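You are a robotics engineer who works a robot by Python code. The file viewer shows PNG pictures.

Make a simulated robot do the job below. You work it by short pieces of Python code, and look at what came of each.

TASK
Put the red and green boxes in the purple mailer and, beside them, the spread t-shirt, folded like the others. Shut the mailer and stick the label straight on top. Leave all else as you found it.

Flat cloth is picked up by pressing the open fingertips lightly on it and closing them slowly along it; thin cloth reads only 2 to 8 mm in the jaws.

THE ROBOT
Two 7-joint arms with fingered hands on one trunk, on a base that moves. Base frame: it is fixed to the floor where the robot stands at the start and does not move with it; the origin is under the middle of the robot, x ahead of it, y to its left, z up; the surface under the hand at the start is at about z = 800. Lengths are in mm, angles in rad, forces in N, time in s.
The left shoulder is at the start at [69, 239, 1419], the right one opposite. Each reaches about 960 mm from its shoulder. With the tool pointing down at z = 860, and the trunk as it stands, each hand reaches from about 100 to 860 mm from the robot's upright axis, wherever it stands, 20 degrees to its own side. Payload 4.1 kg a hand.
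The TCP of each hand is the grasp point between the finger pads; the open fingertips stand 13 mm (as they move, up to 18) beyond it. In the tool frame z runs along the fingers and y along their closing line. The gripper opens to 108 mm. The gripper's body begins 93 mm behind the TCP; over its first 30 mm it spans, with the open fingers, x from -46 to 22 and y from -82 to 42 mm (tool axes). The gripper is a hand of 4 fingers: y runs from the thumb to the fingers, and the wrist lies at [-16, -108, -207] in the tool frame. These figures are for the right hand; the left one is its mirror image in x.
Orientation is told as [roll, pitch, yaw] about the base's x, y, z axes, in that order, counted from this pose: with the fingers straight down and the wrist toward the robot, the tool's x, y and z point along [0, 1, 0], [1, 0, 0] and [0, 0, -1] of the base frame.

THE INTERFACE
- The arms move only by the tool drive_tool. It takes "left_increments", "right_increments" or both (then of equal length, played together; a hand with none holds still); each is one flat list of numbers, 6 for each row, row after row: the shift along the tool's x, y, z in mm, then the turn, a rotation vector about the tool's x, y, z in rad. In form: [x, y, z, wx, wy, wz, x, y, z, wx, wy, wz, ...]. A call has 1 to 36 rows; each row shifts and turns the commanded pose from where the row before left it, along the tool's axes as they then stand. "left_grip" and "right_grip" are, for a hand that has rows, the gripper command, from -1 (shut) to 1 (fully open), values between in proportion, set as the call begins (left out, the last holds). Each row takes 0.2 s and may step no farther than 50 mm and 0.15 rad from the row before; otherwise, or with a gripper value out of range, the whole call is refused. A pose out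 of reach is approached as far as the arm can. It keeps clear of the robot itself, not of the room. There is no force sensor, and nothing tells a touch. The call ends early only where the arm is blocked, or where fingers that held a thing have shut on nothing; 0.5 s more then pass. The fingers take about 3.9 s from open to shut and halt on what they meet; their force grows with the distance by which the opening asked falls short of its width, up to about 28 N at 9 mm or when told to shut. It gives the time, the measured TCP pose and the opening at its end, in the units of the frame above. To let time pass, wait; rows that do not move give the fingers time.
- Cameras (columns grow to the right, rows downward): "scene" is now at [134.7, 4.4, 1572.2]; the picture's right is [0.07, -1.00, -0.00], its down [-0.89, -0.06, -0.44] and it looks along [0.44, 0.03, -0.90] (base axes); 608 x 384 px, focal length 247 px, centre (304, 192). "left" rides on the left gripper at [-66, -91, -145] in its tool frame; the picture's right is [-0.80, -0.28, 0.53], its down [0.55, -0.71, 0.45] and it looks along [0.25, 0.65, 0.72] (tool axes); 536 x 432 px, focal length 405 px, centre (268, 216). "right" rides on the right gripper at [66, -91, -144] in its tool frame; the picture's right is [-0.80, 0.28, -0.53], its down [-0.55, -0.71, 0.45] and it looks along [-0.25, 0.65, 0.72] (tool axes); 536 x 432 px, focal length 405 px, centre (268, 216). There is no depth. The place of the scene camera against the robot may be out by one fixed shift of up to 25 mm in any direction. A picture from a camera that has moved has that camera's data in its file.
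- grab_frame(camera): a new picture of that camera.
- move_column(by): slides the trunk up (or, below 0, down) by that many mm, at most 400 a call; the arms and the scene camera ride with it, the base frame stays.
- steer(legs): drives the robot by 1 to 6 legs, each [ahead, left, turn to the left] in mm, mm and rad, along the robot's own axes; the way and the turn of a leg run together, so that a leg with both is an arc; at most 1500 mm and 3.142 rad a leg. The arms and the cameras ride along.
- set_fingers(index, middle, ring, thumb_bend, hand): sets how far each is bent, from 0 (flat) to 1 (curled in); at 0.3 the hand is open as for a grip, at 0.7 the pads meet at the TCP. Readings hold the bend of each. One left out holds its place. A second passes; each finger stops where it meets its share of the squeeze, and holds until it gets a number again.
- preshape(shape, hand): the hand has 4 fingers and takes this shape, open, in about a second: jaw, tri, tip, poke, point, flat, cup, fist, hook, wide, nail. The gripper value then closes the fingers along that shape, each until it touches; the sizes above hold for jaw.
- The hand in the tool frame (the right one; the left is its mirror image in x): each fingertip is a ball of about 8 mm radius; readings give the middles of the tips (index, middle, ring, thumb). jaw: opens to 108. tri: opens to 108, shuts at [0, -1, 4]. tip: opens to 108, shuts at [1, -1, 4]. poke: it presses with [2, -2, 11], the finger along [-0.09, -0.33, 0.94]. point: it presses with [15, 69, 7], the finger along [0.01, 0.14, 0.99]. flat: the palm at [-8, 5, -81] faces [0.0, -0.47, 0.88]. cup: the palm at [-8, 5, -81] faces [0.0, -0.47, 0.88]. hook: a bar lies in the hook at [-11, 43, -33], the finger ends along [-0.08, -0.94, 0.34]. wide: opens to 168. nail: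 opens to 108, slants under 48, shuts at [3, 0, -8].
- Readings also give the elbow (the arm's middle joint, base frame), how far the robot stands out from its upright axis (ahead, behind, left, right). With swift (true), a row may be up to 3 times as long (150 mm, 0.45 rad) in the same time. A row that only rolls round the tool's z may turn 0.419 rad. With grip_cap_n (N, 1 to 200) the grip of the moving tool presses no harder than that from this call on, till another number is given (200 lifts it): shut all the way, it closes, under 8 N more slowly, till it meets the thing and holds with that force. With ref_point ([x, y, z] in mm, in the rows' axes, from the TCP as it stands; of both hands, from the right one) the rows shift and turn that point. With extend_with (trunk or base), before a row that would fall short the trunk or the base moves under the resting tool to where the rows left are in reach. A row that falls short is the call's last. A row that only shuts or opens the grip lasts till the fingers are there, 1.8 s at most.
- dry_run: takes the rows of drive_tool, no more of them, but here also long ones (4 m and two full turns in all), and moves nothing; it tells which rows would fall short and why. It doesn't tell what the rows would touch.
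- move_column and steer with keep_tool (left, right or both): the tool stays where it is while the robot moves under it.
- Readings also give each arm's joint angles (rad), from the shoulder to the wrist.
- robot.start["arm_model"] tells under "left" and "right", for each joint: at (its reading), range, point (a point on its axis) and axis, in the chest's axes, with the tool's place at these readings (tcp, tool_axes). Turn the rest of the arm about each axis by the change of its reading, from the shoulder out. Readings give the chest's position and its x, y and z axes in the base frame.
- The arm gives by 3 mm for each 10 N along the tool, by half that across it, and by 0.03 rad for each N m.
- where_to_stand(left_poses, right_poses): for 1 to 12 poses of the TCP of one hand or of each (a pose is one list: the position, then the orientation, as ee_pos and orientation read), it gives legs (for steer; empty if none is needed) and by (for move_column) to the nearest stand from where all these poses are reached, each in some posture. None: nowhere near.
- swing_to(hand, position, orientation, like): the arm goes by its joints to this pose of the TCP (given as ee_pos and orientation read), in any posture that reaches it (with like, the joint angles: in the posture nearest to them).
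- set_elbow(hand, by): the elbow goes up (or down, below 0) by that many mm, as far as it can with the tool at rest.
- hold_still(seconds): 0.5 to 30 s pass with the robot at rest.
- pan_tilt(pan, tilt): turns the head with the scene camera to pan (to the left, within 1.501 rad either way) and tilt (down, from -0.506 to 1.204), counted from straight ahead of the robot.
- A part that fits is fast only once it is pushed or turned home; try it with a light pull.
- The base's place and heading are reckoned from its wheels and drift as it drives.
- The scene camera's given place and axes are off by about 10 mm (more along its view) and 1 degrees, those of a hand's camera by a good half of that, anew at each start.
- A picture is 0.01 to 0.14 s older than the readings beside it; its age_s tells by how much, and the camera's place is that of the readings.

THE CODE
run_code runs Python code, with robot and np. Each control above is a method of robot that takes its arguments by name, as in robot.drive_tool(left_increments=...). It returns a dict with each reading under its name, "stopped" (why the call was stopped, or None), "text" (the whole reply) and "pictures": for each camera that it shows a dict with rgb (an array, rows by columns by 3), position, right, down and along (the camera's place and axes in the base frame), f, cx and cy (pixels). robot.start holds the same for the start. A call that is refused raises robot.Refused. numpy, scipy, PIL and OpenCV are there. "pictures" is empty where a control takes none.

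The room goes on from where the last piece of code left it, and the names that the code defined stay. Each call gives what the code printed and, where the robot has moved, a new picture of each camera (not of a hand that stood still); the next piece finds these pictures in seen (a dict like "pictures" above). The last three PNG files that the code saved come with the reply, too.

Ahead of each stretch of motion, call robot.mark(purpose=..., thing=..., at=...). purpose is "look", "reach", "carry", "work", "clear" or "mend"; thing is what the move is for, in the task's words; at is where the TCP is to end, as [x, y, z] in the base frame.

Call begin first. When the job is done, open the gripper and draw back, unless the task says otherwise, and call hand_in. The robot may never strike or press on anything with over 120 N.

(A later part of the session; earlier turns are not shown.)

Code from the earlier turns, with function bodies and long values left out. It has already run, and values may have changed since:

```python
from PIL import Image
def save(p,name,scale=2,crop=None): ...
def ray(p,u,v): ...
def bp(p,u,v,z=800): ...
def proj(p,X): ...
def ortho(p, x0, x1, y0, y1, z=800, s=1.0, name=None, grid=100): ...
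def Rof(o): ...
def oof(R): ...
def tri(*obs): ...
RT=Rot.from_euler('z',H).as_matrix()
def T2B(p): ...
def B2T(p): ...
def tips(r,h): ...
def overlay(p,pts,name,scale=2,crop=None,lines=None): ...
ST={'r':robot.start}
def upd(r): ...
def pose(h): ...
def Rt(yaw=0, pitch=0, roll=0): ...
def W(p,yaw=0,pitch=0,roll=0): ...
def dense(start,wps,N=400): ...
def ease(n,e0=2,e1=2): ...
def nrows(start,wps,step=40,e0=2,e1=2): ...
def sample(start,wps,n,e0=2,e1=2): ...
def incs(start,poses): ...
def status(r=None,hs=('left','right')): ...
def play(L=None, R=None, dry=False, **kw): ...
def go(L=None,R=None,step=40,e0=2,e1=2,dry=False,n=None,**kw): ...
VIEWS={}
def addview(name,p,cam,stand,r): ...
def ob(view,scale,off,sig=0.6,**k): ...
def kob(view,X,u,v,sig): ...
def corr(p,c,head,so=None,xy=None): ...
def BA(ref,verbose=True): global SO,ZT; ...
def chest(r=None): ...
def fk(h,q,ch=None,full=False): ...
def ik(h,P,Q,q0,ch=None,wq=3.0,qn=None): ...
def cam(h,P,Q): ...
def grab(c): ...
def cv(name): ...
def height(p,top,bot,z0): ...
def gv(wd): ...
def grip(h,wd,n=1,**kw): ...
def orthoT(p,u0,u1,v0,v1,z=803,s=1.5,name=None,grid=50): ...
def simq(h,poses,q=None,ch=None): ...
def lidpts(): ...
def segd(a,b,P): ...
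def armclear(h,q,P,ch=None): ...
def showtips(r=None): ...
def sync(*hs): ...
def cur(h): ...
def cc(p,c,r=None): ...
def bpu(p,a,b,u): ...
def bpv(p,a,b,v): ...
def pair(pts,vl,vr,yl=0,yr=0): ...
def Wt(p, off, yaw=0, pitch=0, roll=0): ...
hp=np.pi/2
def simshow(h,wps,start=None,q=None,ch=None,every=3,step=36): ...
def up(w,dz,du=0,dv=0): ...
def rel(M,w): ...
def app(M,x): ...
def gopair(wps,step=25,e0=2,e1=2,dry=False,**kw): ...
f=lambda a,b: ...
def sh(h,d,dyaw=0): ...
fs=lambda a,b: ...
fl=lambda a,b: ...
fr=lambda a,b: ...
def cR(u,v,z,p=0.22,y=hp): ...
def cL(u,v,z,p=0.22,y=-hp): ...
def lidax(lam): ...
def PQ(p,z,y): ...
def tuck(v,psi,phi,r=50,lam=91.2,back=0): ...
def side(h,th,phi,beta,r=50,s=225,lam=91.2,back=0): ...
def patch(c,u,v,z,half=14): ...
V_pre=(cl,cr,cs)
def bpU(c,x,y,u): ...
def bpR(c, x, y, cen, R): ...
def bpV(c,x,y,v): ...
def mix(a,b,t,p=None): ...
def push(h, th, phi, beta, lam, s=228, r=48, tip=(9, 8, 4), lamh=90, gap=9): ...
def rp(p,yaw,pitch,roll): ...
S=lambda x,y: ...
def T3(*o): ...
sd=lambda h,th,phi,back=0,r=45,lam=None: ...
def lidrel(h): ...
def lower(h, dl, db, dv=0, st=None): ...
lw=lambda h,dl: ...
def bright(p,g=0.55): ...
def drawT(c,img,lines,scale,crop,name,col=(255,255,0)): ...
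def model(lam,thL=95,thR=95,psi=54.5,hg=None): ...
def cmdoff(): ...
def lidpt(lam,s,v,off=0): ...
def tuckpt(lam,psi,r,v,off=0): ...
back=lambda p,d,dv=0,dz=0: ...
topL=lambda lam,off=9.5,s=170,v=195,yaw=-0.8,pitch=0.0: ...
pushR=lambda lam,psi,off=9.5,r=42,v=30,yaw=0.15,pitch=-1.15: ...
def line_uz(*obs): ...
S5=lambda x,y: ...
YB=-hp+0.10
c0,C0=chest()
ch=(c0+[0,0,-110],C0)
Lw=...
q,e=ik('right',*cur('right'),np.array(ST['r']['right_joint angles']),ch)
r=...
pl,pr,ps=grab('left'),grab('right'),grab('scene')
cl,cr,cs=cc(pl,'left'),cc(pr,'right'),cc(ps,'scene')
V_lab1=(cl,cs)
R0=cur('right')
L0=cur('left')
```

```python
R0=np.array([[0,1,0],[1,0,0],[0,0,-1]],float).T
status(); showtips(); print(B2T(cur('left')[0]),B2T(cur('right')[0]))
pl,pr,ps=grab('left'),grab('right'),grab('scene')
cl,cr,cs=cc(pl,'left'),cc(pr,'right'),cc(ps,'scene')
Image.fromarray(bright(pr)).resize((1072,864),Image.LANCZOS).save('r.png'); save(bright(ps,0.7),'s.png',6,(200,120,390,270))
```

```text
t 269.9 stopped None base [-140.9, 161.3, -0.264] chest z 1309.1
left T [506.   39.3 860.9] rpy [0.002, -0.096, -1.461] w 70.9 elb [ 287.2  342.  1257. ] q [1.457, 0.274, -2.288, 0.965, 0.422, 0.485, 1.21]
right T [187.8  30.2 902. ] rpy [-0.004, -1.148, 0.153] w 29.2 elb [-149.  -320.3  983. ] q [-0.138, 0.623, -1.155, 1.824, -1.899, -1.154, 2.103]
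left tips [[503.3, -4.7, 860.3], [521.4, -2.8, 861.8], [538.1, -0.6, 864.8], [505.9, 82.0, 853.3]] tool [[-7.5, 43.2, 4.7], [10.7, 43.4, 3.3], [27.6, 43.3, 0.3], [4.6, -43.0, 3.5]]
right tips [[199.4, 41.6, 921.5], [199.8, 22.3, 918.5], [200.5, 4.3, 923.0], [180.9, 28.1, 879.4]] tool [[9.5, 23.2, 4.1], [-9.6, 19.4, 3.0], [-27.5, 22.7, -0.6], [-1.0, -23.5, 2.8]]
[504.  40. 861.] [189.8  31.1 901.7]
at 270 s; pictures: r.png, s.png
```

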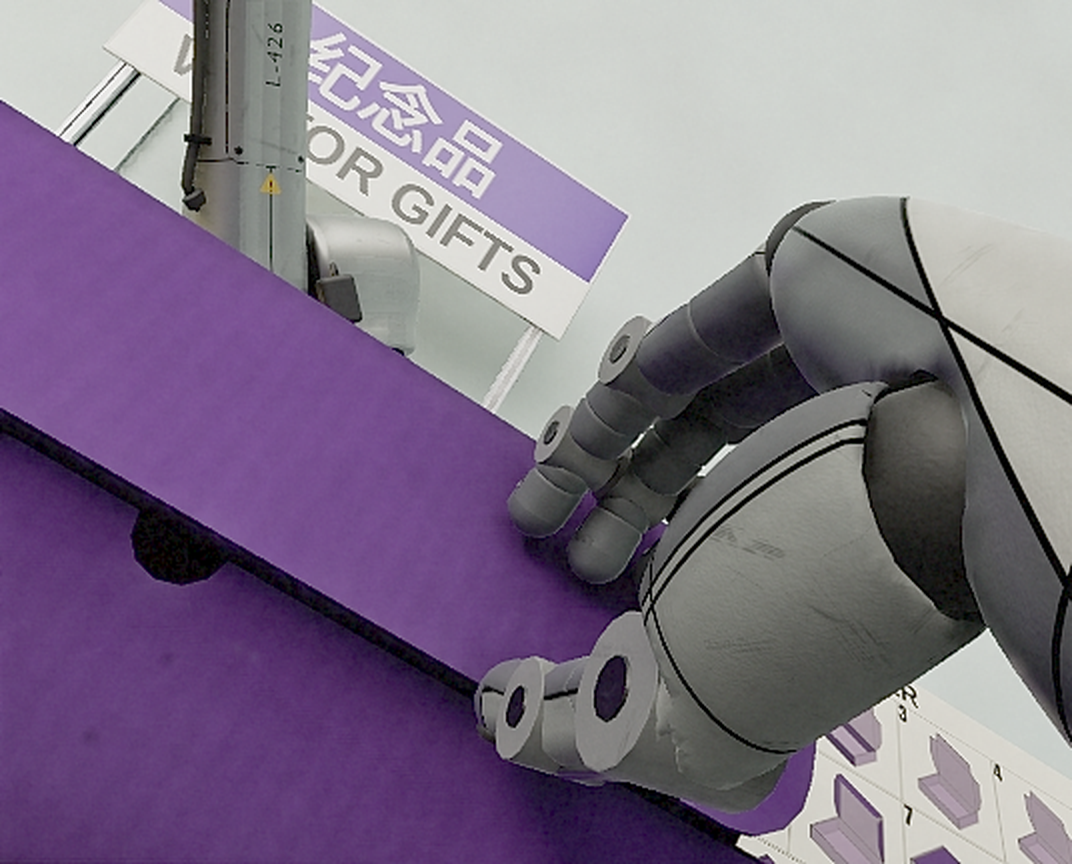

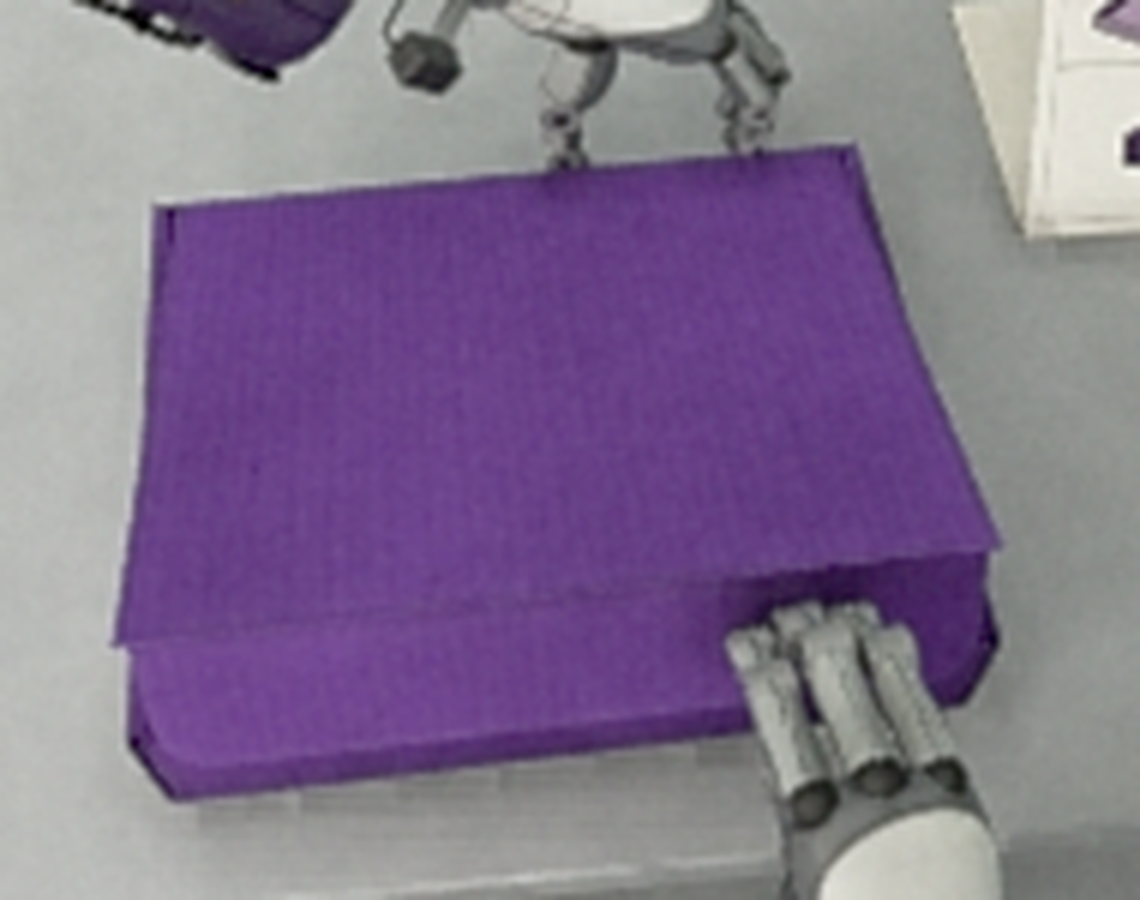

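```python
S6=lambda x,y:(200+x/6-.42,120+y/6-.42)
bL_,bR_=B2T(bp(cs,*S6(154,206),877)),B2T(bp(cs,*S6(858,145),877)); print('back',bL_,bR_,'yaw',np.degrees(np.arctan2(bR_[0]-bL_[0],bL_[1]-bR_[1])))
print('left cam',B2T(bp(cl,248,146,877)),B2T(bp(cl,318,430,878)))
fL_,fR_=B2T(bp(cs,*S6(128,742),875)),B2T(bp(cs,*S6(1000,645),875)); print('front rim',fL_,fR_)
def line_m(yaw,*obs):
    # line parallel to the mailer's width; returns (u at v=30, z)
    A=[];b=[]
    for c,x,y in obs:
        o,d=ray(c,x,y); o=B2T(o); d=RT.T@d; t=np.tan(yaw)
        o2=np.array([o[0]+(o[1]-30)*t,o[2]]); d2=np.array([d[0]+d[1]*t,d[2]]); n=np.array([d2[1],-d2[0]]); n/=np.linalg.norm(n); A.append(n); b.append(n@o2)
    return np.linalg.lstsq(np.array(A),np.array(b),rcond=None)[0].round(1)
yw=np.arctan2(bR_[0]-bL_[0],bL_[1]-bR_[1])
cre=line_m(yw,(cr,500/2-.25,416/2-.25),(cs,*S6(700,578))); edg=line_m(yw,(cr,400/2-.25,637/2-.25),(cs,*S6(690,705))); 
print('crease',cre,'edge',edg,'len',np.linalg.norm(cre-edg),'dir',np.degrees(np.arctan2(cre[1]-edg[1],cre[0]-edg[0])))
print('rim at v30',np.interp(30,[fR_[1],fL_[1]],[fR_[0],fL_[0]]),bpU(cr,400/2,657/2,211))
```

```text
back [482.8 297.4 877. ] [495.2 -60.6 877. ] yaw 1.9964272709431548
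left cam [497.3 -58.2 877. ] [488.9 100.1 878. ]
front rim [201.  285.8 875. ] [212.4 -70.6 875. ]
crease [220.9 942.5] edge [196.4 879.5] len 67.59622770539788 dir 68.74949449286676
rim at v30 209.17885633435648 [211.   49.9 875.8]
at 270 s; pictures: none, as the robot has not moved
```

```python
Ra=cur('right')
r=go(None,[up(Ra,1,3.5),up(Ra,6,5),up(Ra,12,6)],n=5,e0=1,e1=1); status(); showtips()
pl,pr,ps=grab('left'),grab('right'),grab('scene')
cl,cr,cs=cc(pl,'left'),cc(pr,'right'),cc(ps,'scene')
Image.fromarray(bright(pr)).resize((1072,864),Image.LANCZOS).save('r.png'); save(bright(ps,0.7),'s.png',6,(200,120,390,270))
```

```text
t 271.6 stopped None base [-140.9, 161.3, -0.264] chest z 1309.1
left T [506.   39.6 860.7] rpy [0.002, -0.096, -1.461] w 69.8 elb [ 287.5  341.  1256. ] q [1.456, 0.274, -2.288, 0.962, 0.422, 0.489, 1.21]
right T [193.3  30.1 914.8] rpy [-0.005, -1.15, 0.151] w 29.5 elb [-147.5 -322.   984. ] q [-0.134, 0.627, -1.143, 1.861, -1.88, -1.134, 2.072]
left tips [[502.2, -3.5, 860.6], [521.4, -2.5, 861.6], [538.1, -0.2, 864.6], [505.9, 82.3, 853.1]] tool [[-8.5, 42.2, 4.1], [10.7, 43.4, 3.3], [27.6, 43.3, 0.3], [4.6, -43.0, 3.5]]
right tips [[204.9, 41.5, 934.3], [207.5, 22.0, 935.6], [205.9, 4.3, 935.8], [186.4, 28.1, 892.2]] tool [[9.5, 23.2, 4.1], [-10.2, 24.2, 3.3], [-27.5, 22.7, -0.6], [-1.0, -23.5, 2.8]]
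at 272 s; pictures: scene, right, r.png, s.png
```

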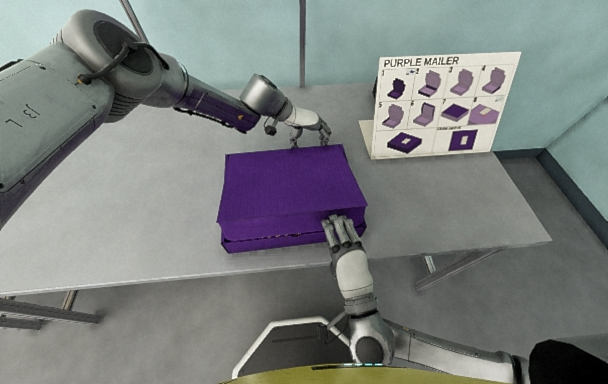

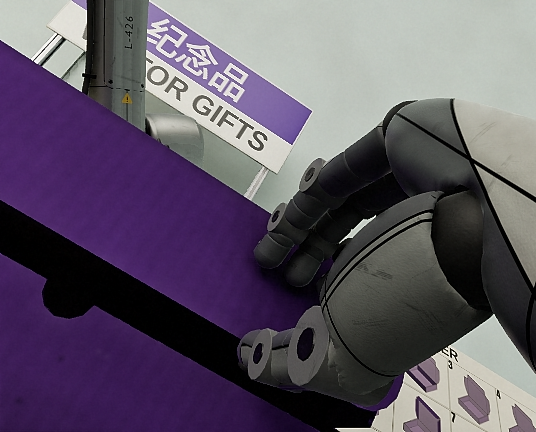

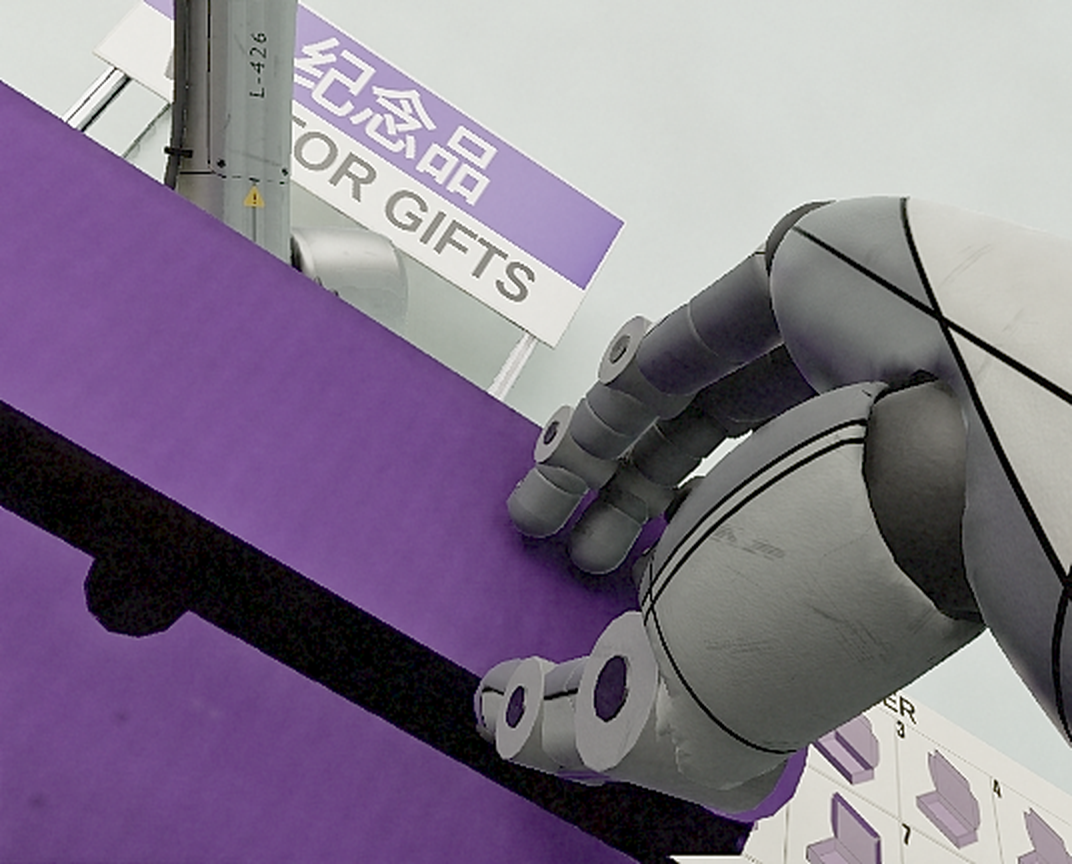

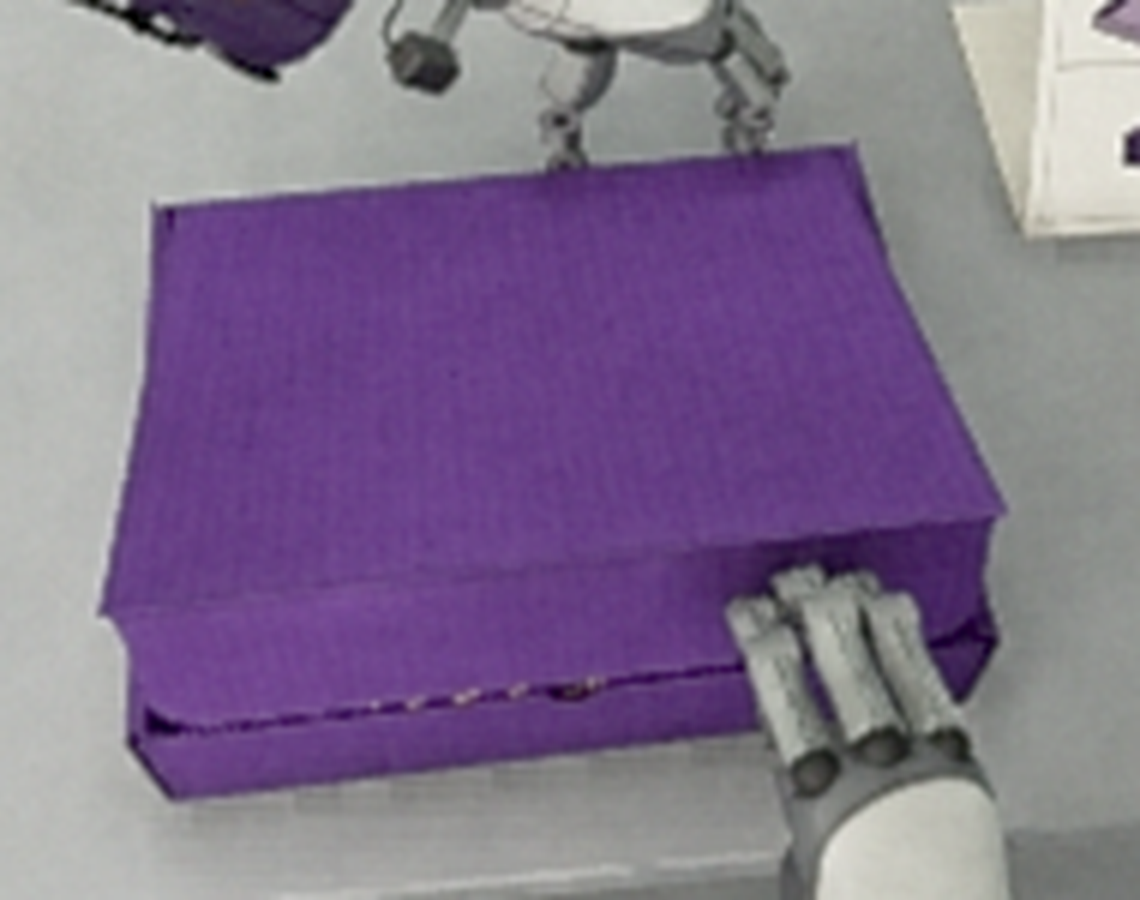

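```python
cre=line_m(yw,(cr,505/2-.25,403/2-.25),(cs,*S6(700,545))); edg=line_m(yw,(cr,400/2-.25,632/2-.25),(cs,*S6(690,664))); 
print('crease',cre,'edge',edg,'len',np.linalg.norm(cre-edg),'dir',np.degrees(np.arctan2(cre[1]-edg[1],cre[0]-edg[0])))
print('rim',line_m(yw,(cr,400/2-.25,728/2-.25),(cs,*S6(690,673))))
print('edge radius from hinge',np.hypot(492-edg[0],edg[1]-877))
```

```text
crease [225.7 959.2] edge [207.8 893.5] len 68.09478687829197 dir 74.75964064218844
rim [211.7 875.6]
edge radius from hinge 284.6785731311719
at 272 s; pictures: none, as the robot has not moved
```

```python
Ra=cur('right')
r=go(None,[up(Ra,0,6),up(Ra,-5,6),up(Ra,-13,4.8)],n=5,e0=1,e1=1); status(); showtips()
pl,pr,ps=grab('left'),grab('right'),grab('scene')
cl,cr,cs=cc(pl,'left'),cc(pr,'right'),cc(ps,'scene')
Image.fromarray(bright(pr)).resize((1072,864),Image.LANCZOS).save('r.png'); save(bright(ps,0.7),'s.png',6,(200,120,390,270))
```

```text
t 273.0 stopped None base [-140.9, 161.3, -0.264] chest z 1309.1
left T [506.4  39.8 861.2] rpy [0.002, -0.098, -1.46] w 70.6 elb [ 287.5  341.  1256. ] q [1.456, 0.274, -2.288, 0.96, 0.424, 0.489, 1.21]
right T [197.7  30.6 902.9] rpy [-0.005, -1.155, 0.153] w 29.9 elb [-143.2 -318.7  982. ] q [-0.12, 0.618, -1.145, 1.815, -1.89, -1.145, 2.108]
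left tips [[503.0, -3.3, 861.1], [521.9, -2.2, 862.2], [538.6, 0.0, 865.2], [506.3, 82.5, 853.5]] tool [[-8.2, 42.3, 4.2], [10.7, 43.4, 3.3], [27.6, 43.3, 0.3], [4.6, -43.0, 3.5]]
right tips [[209.3, 42.0, 922.4], [211.8, 22.5, 923.7], [210.3, 4.8, 924.0], [191.0, 28.6, 880.3]] tool [[9.5, 23.2, 4.1], [-10.2, 24.2, 3.3], [-27.5, 22.7, -0.6], [-1.0, -23.5, 2.8]]
at 273 s; pictures: scene, right, r.png, s.png
```

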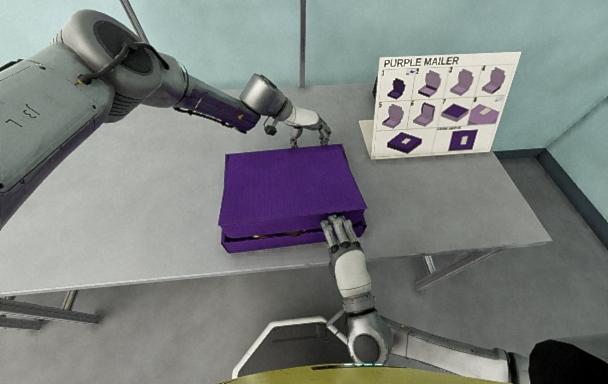

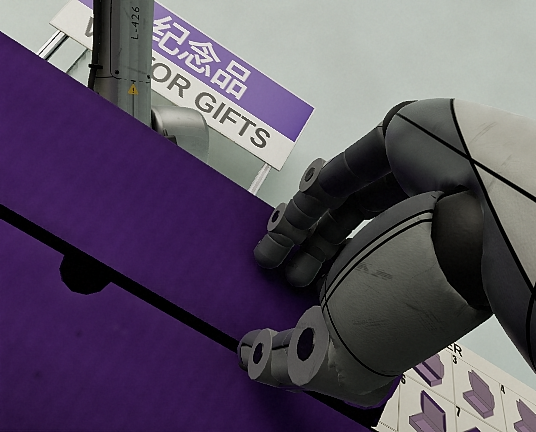

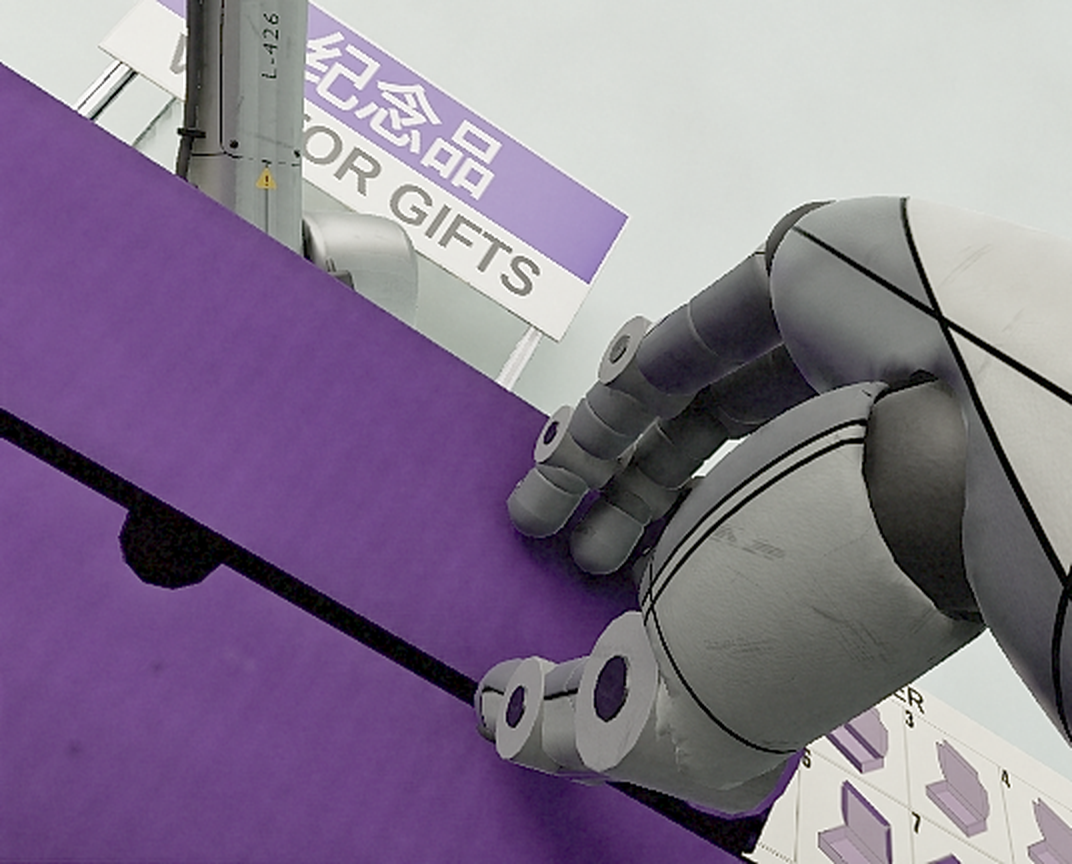

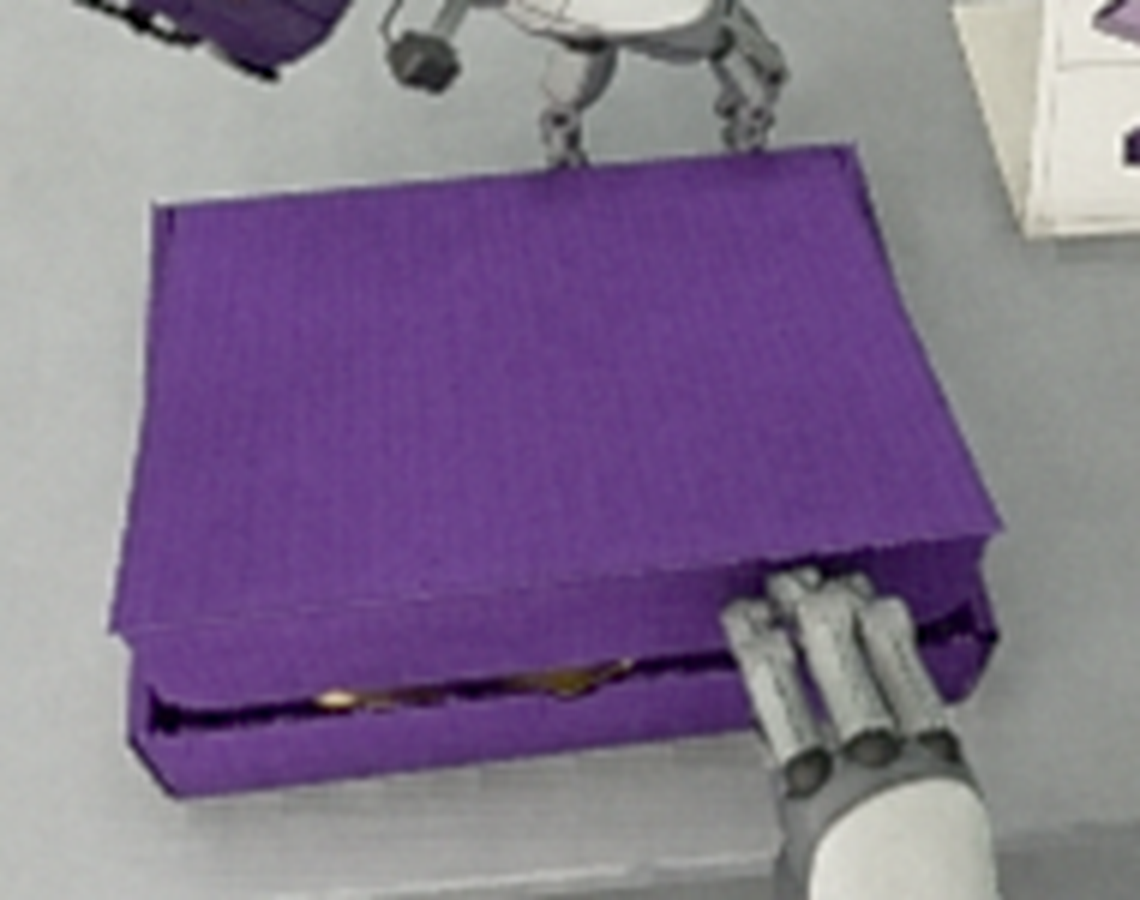

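```python
cre=line_m(yw,(cr,505/2-.25,387/2-.25),(cs,*S6(700,566))); edg=line_m(yw,(cr,400/2-.25,636/2-.25),(cs,*S6(690,654))); print('crease',cre,'edge',edg)
Ra=cur('right')
r=go(None,[up(Ra,-13,-1.5),up(Ra,-28,-3.5)],n=5,e0=1,e1=1); status(); showtips()
pl,pr,ps=grab('left'),grab('right'),grab('scene')
cl,cr,cs=cc(pl,'left'),cc(pr,'right'),cc(ps,'scene')
Image.fromarray(bright(pr)).resize((1072,864),Image.LANCZOS).save('r.png'); save(bright(ps,0.7),'s.png',6,(200,120,390,270))
```

```text
crease [222.6 948.3] edge [217.6 880.8]
t 274.4 stopped None base [-140.9, 161.3, -0.264] chest z 1309.1
left T [506.6  40.  861.1] rpy [0.002, -0.098, -1.46] w 70.6 elb [ 287.2  342.  1256. ] q [1.456, 0.274, -2.288, 0.962, 0.424, 0.489, 1.21]
right T [193.6  30.9 874.4] rpy [-0.007, -1.155, 0.155] w 29.5 elb [-140.9 -311.9  978. ] q [-0.115, 0.597, -1.159, 1.719, -1.925, -1.182, 2.18]
left tips [[502.0, -2.8, 861.5], [522.0, -2.1, 862.1], [538.8, 0.2, 865.1], [506.5, 82.7, 853.4]] tool [[-9.3, 41.8, 3.7], [10.7, 43.4, 3.3], [27.6, 43.3, 0.3], [4.6, -43.0, 3.5]]
right tips [[205.1, 42.2, 893.9], [208.0, 23.1, 894.2], [206.2, 5.0, 895.5], [186.9, 28.8, 851.8]] tool [[9.5, 23.2, 4.1], [-9.9, 23.4, 4.0], [-27.5, 22.7, -0.6], [-1.0, -23.5, 2.8]]
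at 274 s; pictures: scene, right, r.png, s.png
```

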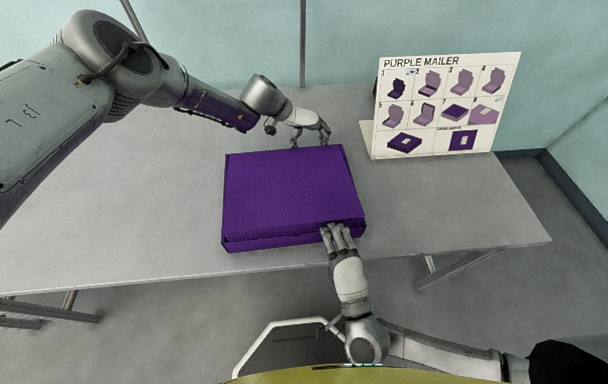

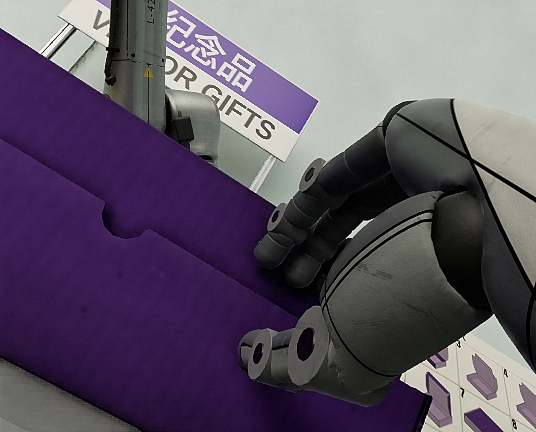

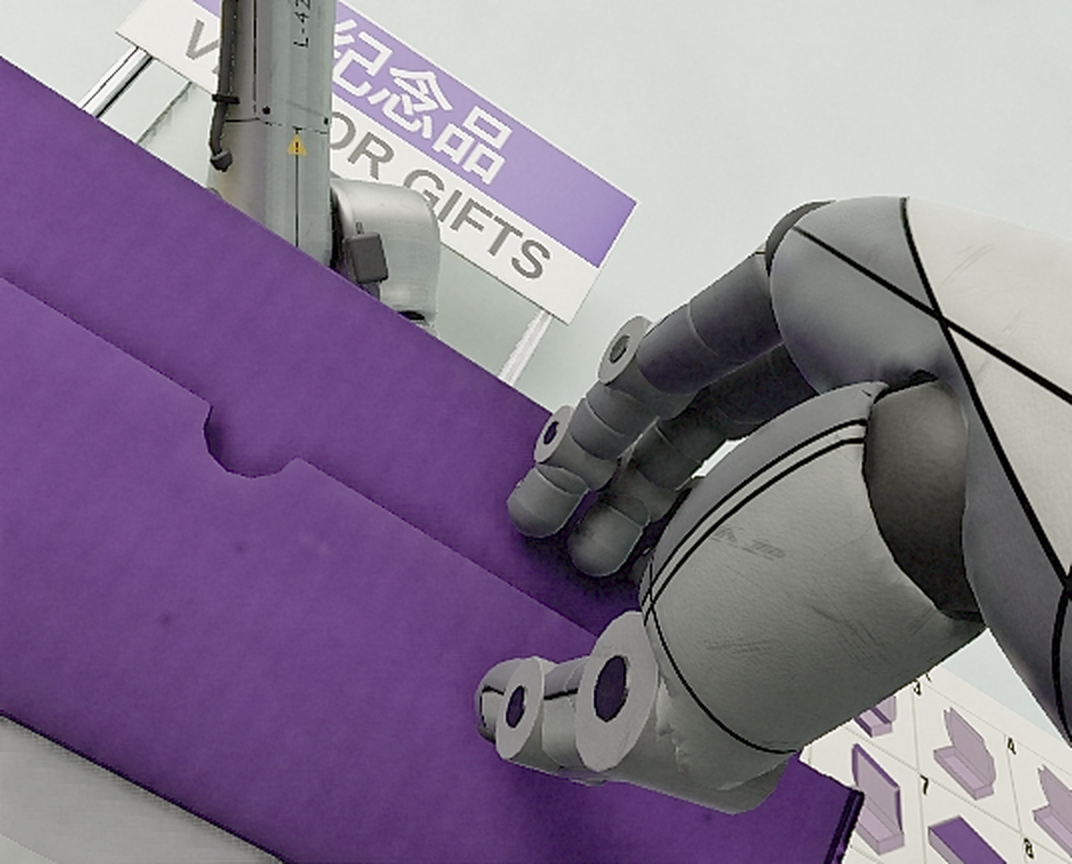

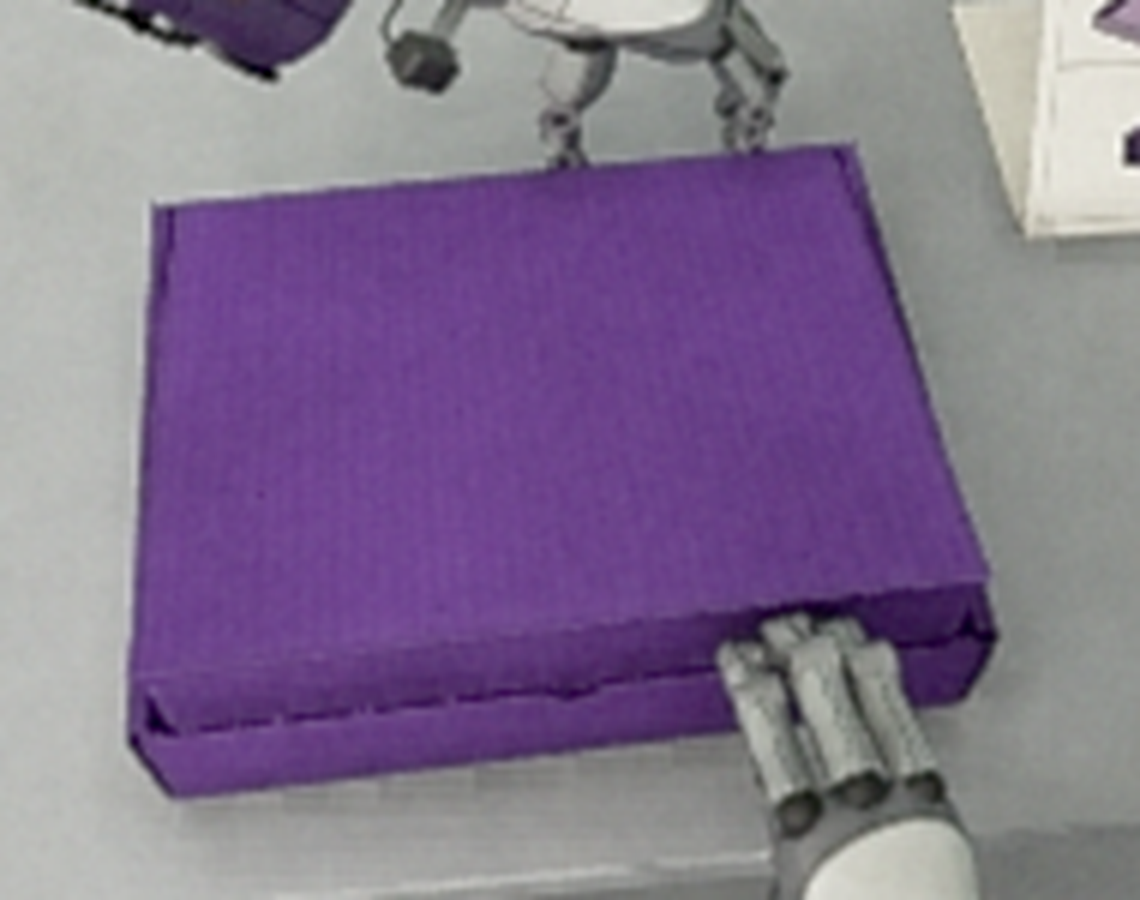

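```python
V_lab2=(cl,cs)
save(bright(V_lab1[0],0.6),'a.png',7,(20,0,170,160)); save(bright(cl,0.6),'b.png',7,(10,20,160,180))
print(B2T(V_lab1[0]['position']),B2T(cl['position']))
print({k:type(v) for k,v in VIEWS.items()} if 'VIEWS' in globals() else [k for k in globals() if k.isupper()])
save(bright(robot.start['pictures']['right'],0.7),'c.png',2)
```

```text
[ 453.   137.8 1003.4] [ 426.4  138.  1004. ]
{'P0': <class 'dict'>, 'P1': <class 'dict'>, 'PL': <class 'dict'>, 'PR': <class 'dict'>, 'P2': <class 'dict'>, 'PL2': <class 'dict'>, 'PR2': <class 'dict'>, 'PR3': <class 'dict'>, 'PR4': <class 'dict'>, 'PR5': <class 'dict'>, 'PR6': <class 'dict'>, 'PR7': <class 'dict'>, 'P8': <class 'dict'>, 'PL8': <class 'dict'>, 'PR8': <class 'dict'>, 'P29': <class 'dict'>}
at 274 s; pictures: a.png, b.png, c.png
```

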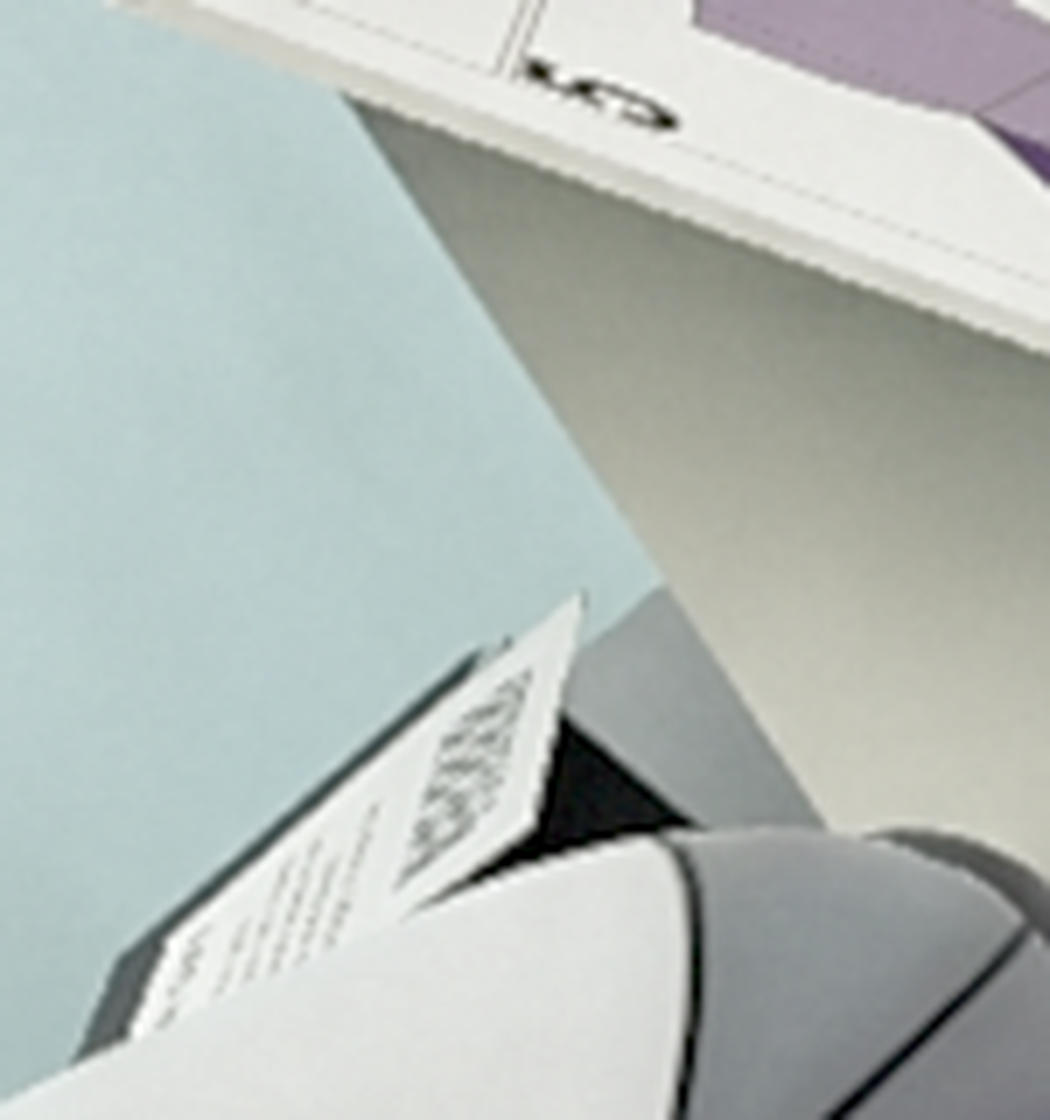

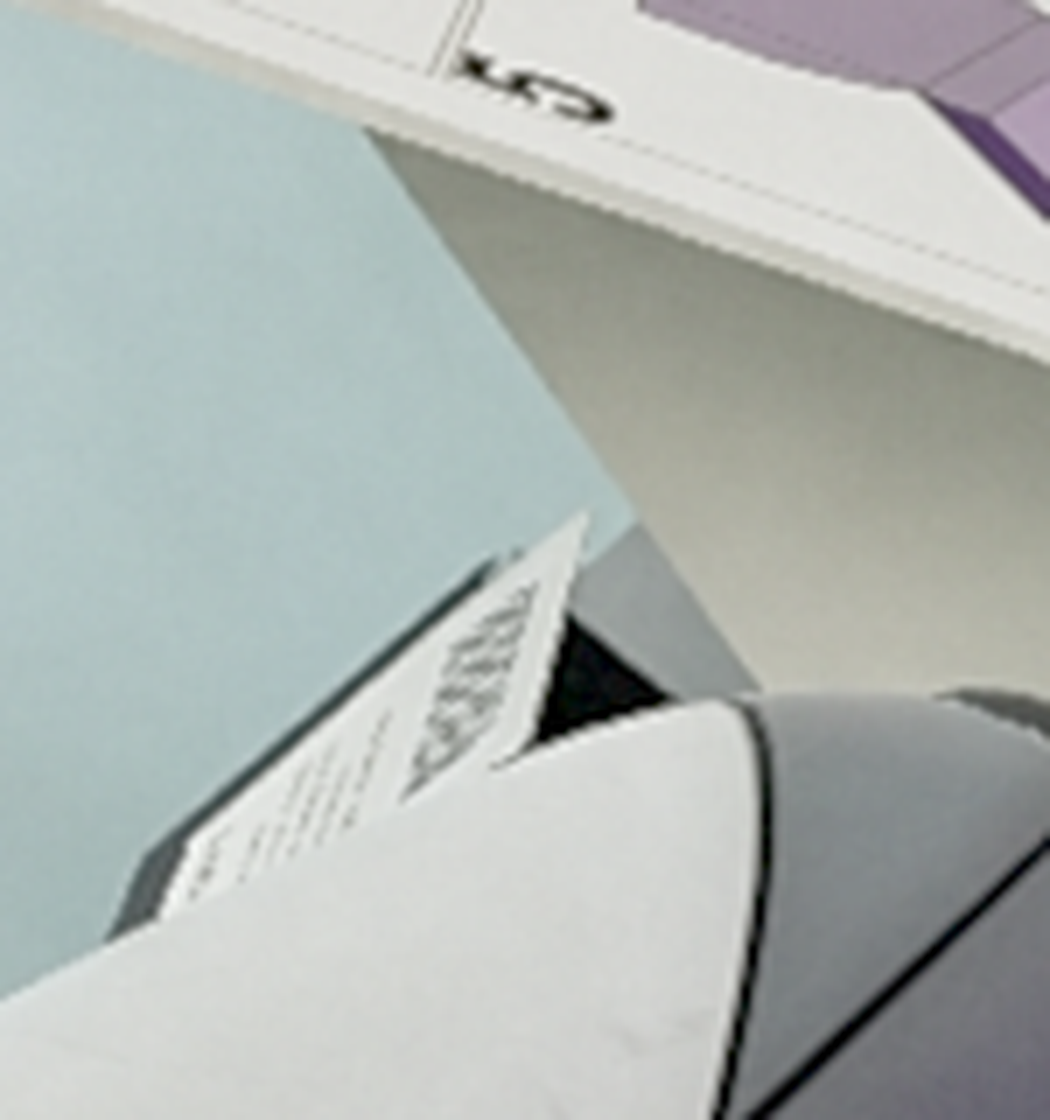

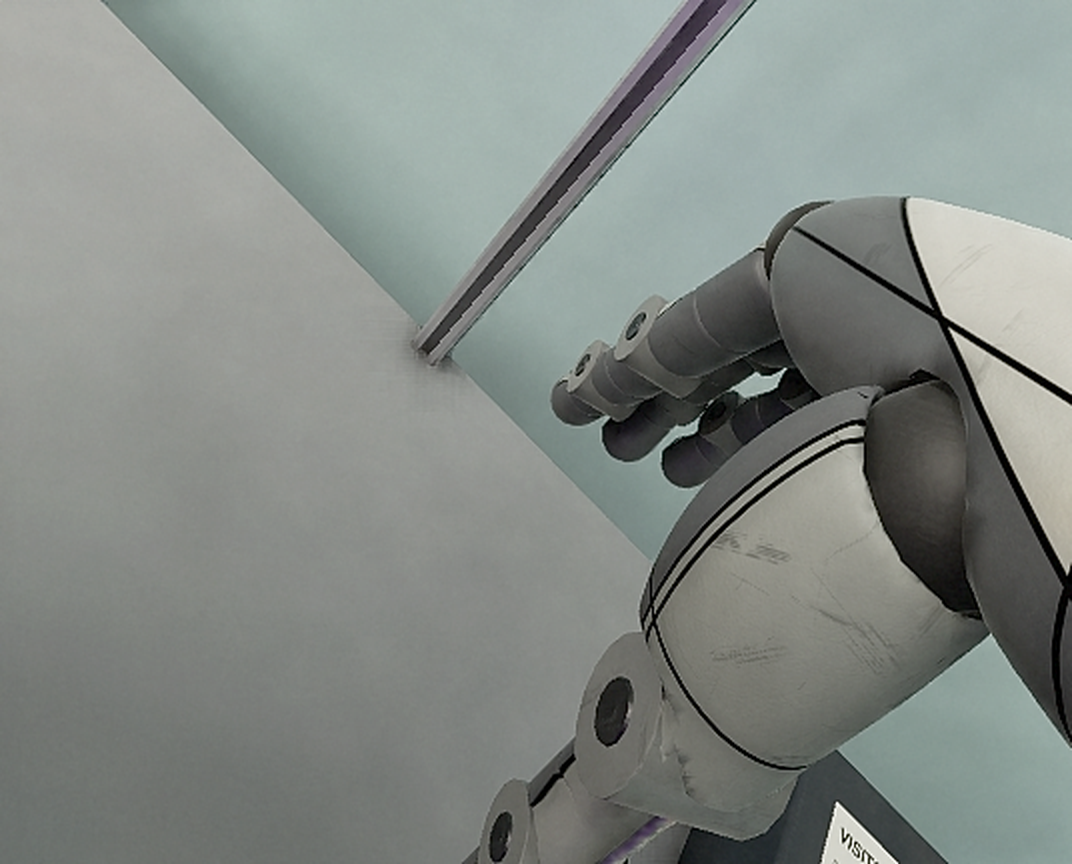

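```python
c0_=cv('PR'); c1=V_pre[0]; c2=V_lab1[0]
X,e=tri((c0_,835/2-.25,802/2-.25),(c1,456+525/10-.45,160+260/10-.45)); print('label back-left',B2T(X),e)
zl=X[2]
A=lambda x,y:(20+x/7-.43,y/7-.43)
for z in (zl-5,zl,zl+5):
    print(round(z),'FR',B2T(bp(c2,*A(585,595),z)),'FL',B2T(bp(c2,*A(537,828),z)),'BR',B2T(bp(c2,*A(165,938),z)),'blk BR',B2T(bp(c2,*A(120,957),z)),'blk FR',B2T(bp(c2,*A(512,640),z)))
print('blk BL top',B2T(bp(c1,492,178.2,zl)),'bot',B2T(bp(c1,472.2,203.6,801)),'FL bot',B2T(bp(c1,1013/2,484/2,801)))
print('card base back-left',B2T(bp(c1,974/2,546/2,802)),B2T(bp(cs,359.5,121,802)),'front-left',B2T(bp(cs,371,159.5,802)),'front-right',B2T(bp(cs,492,152,802)))
print('card top-left',B2T(bp(cs,379.5,56.5,1062)),'top-right',B2T(bp(cs,521,51.5,1062)))
print('strut foot',B2T(bp(c2,380/2,282/2,803)),B2T(bp(c2,545/2,172/2,803)))
save(bright(c2,0.5),'a.png',3,(0,0,340,200))
```

```text
label back-left [ 825.8 -284.1  865.8] [0.4, 0.2]
861 FR [ 740.9 -425.7  860.8] FL [ 734.9 -332.1  860.8] BR [ 882.3 -440.7  860.8] blk BR [ 903.7 -453.8  860.8] blk FR [ 765.6 -436.5  860.8]
866 FR [ 730.8 -405.9  865.8] FL [ 725.  -315.6  865.8] BR [ 867.3 -420.4  865.8] blk BR [ 887.9 -433.1  865.8] blk FR [ 754.6 -416.3  865.8]
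871 FR [ 720.7 -386.2  870.8] FL [ 715.1 -299.1  870.8] BR [ 852.2 -400.1  870.8] blk BR [ 872.  -412.3  870.8] blk FR [ 743.6 -396.2  870.8]
blk BL top [ 849.8 -262.2  865.8] bot [ 844.2 -251.7  801. ] FL bot [ 738.1 -256.   801. ]
card base back-left [ 677.9 -158.7  802. ] [ 676.2 -168.3  802. ] front-left [ 486.5 -166.8  802. ] front-right [ 485.3 -594.5  802. ]
card top-left [ 645.5 -166.5 1062. ] top-right [ 642.4 -588.7 1062. ]
strut foot [ 632.3 -248.4  803. ] [ 520.3 -239.2  803. ]
at 274 s; pictures: a.png
```

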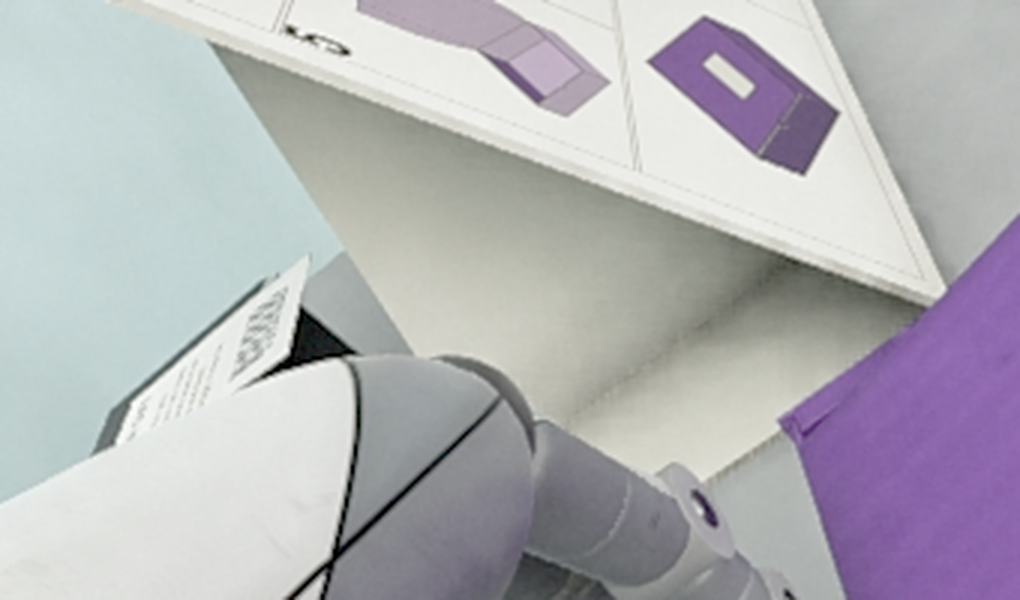

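```python
Ra=cur('right'); La=cur('left')
Rw=[up(Ra,8,-14),W([176,36,935],0.17,-0.9),W([205,48,958],0.22,-0.55),W([248,62,950],0.3,-0.2),W([252,66,922],0.32,-0.06),W([250,66,888.5],0.32,-0.02)]
Lw=[up(La,4,9),up(La,45,14),W([525,40,950],YB,-0.25)]
robot.mark(purpose='work',thing='purple mailer: press the lid home',at=Rw[-1][0].tolist())
n=nrows(Ra,Rw,28,2,4)
R1=sample(Ra,Rw,n,2,4); L1=[La]*2+sample(La,Lw,9,2,2)
r=play(L1,R1,dry=True)
if 'every row is in reach' in r['text']:
    r=play(L1,R1); status(); showtips()
pl,pr,ps=grab('left'),grab('right'),grab('scene')
cl,cr,cs=cc(pl,'left'),cc(pr,'right'),cc(ps,'scene')
save(bright(pl,0.7),'l.png',2); save(bright(pr,0.7),'r.png',2); save(bright(ps,0.7),'s.png',6,(200,120,390,270))
```

```text
every row is in reach
left fingertips at the last pose, as now bent (base frame): [[500.0, -141.0, 957.0], [518.0, -145.0, 957.0], [536.0, -148.0, 961.0], [528.0, -62.0, 937.0]]
right fingertips at the last pose, as now bent (base frame): [[280.0, 7.0, 886.0], [281.0, -12.0, 886.0], [282.0, -29.0, 890.0], [234.0, -5.0, 886.0]]
t 279.0 stopped None base [-140.9, 161.3, -0.264] chest z 1309.0
left T [523.6  39.6 950.2] rpy [-0.002, -0.246, -1.472] w 70.6 elb [ 291.8  381.7 1299. ] q [1.518, 0.414, -2.155, 1.086, 0.419, 0.536, 1.169]
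right T [249.6  65.5 889.7] rpy [0.0, -0.019, 0.326] w 29.5 elb [ -22.1 -242.7  955. ] q [0.173, 0.401, -0.981, 2.286, -0.108, -1.552, 0.789]
left tips [[518.4, -2.6, 956.8], [538.5, -2.0, 957.5], [555.2, 0.4, 960.4], [524.1, 80.7, 936.3]] tool [[-9.3, 41.8, 3.7], [10.7, 43.4, 3.3], [27.6, 43.3, 0.3], [4.6, -43.0, 3.5]]
right tips [[268.6, 82.0, 886.0], [275.0, 63.7, 886.1], [279.9, 46.8, 890.7], [228.2, 57.2, 886.0]] tool [[9.5, 23.2, 4.1], [-9.9, 23.4, 4.0], [-27.5, 22.7, -0.6], [-1.1, -23.0, 3.3]]
at 279 s; pictures: scene, right, left, l.png, r.png, s.png
```

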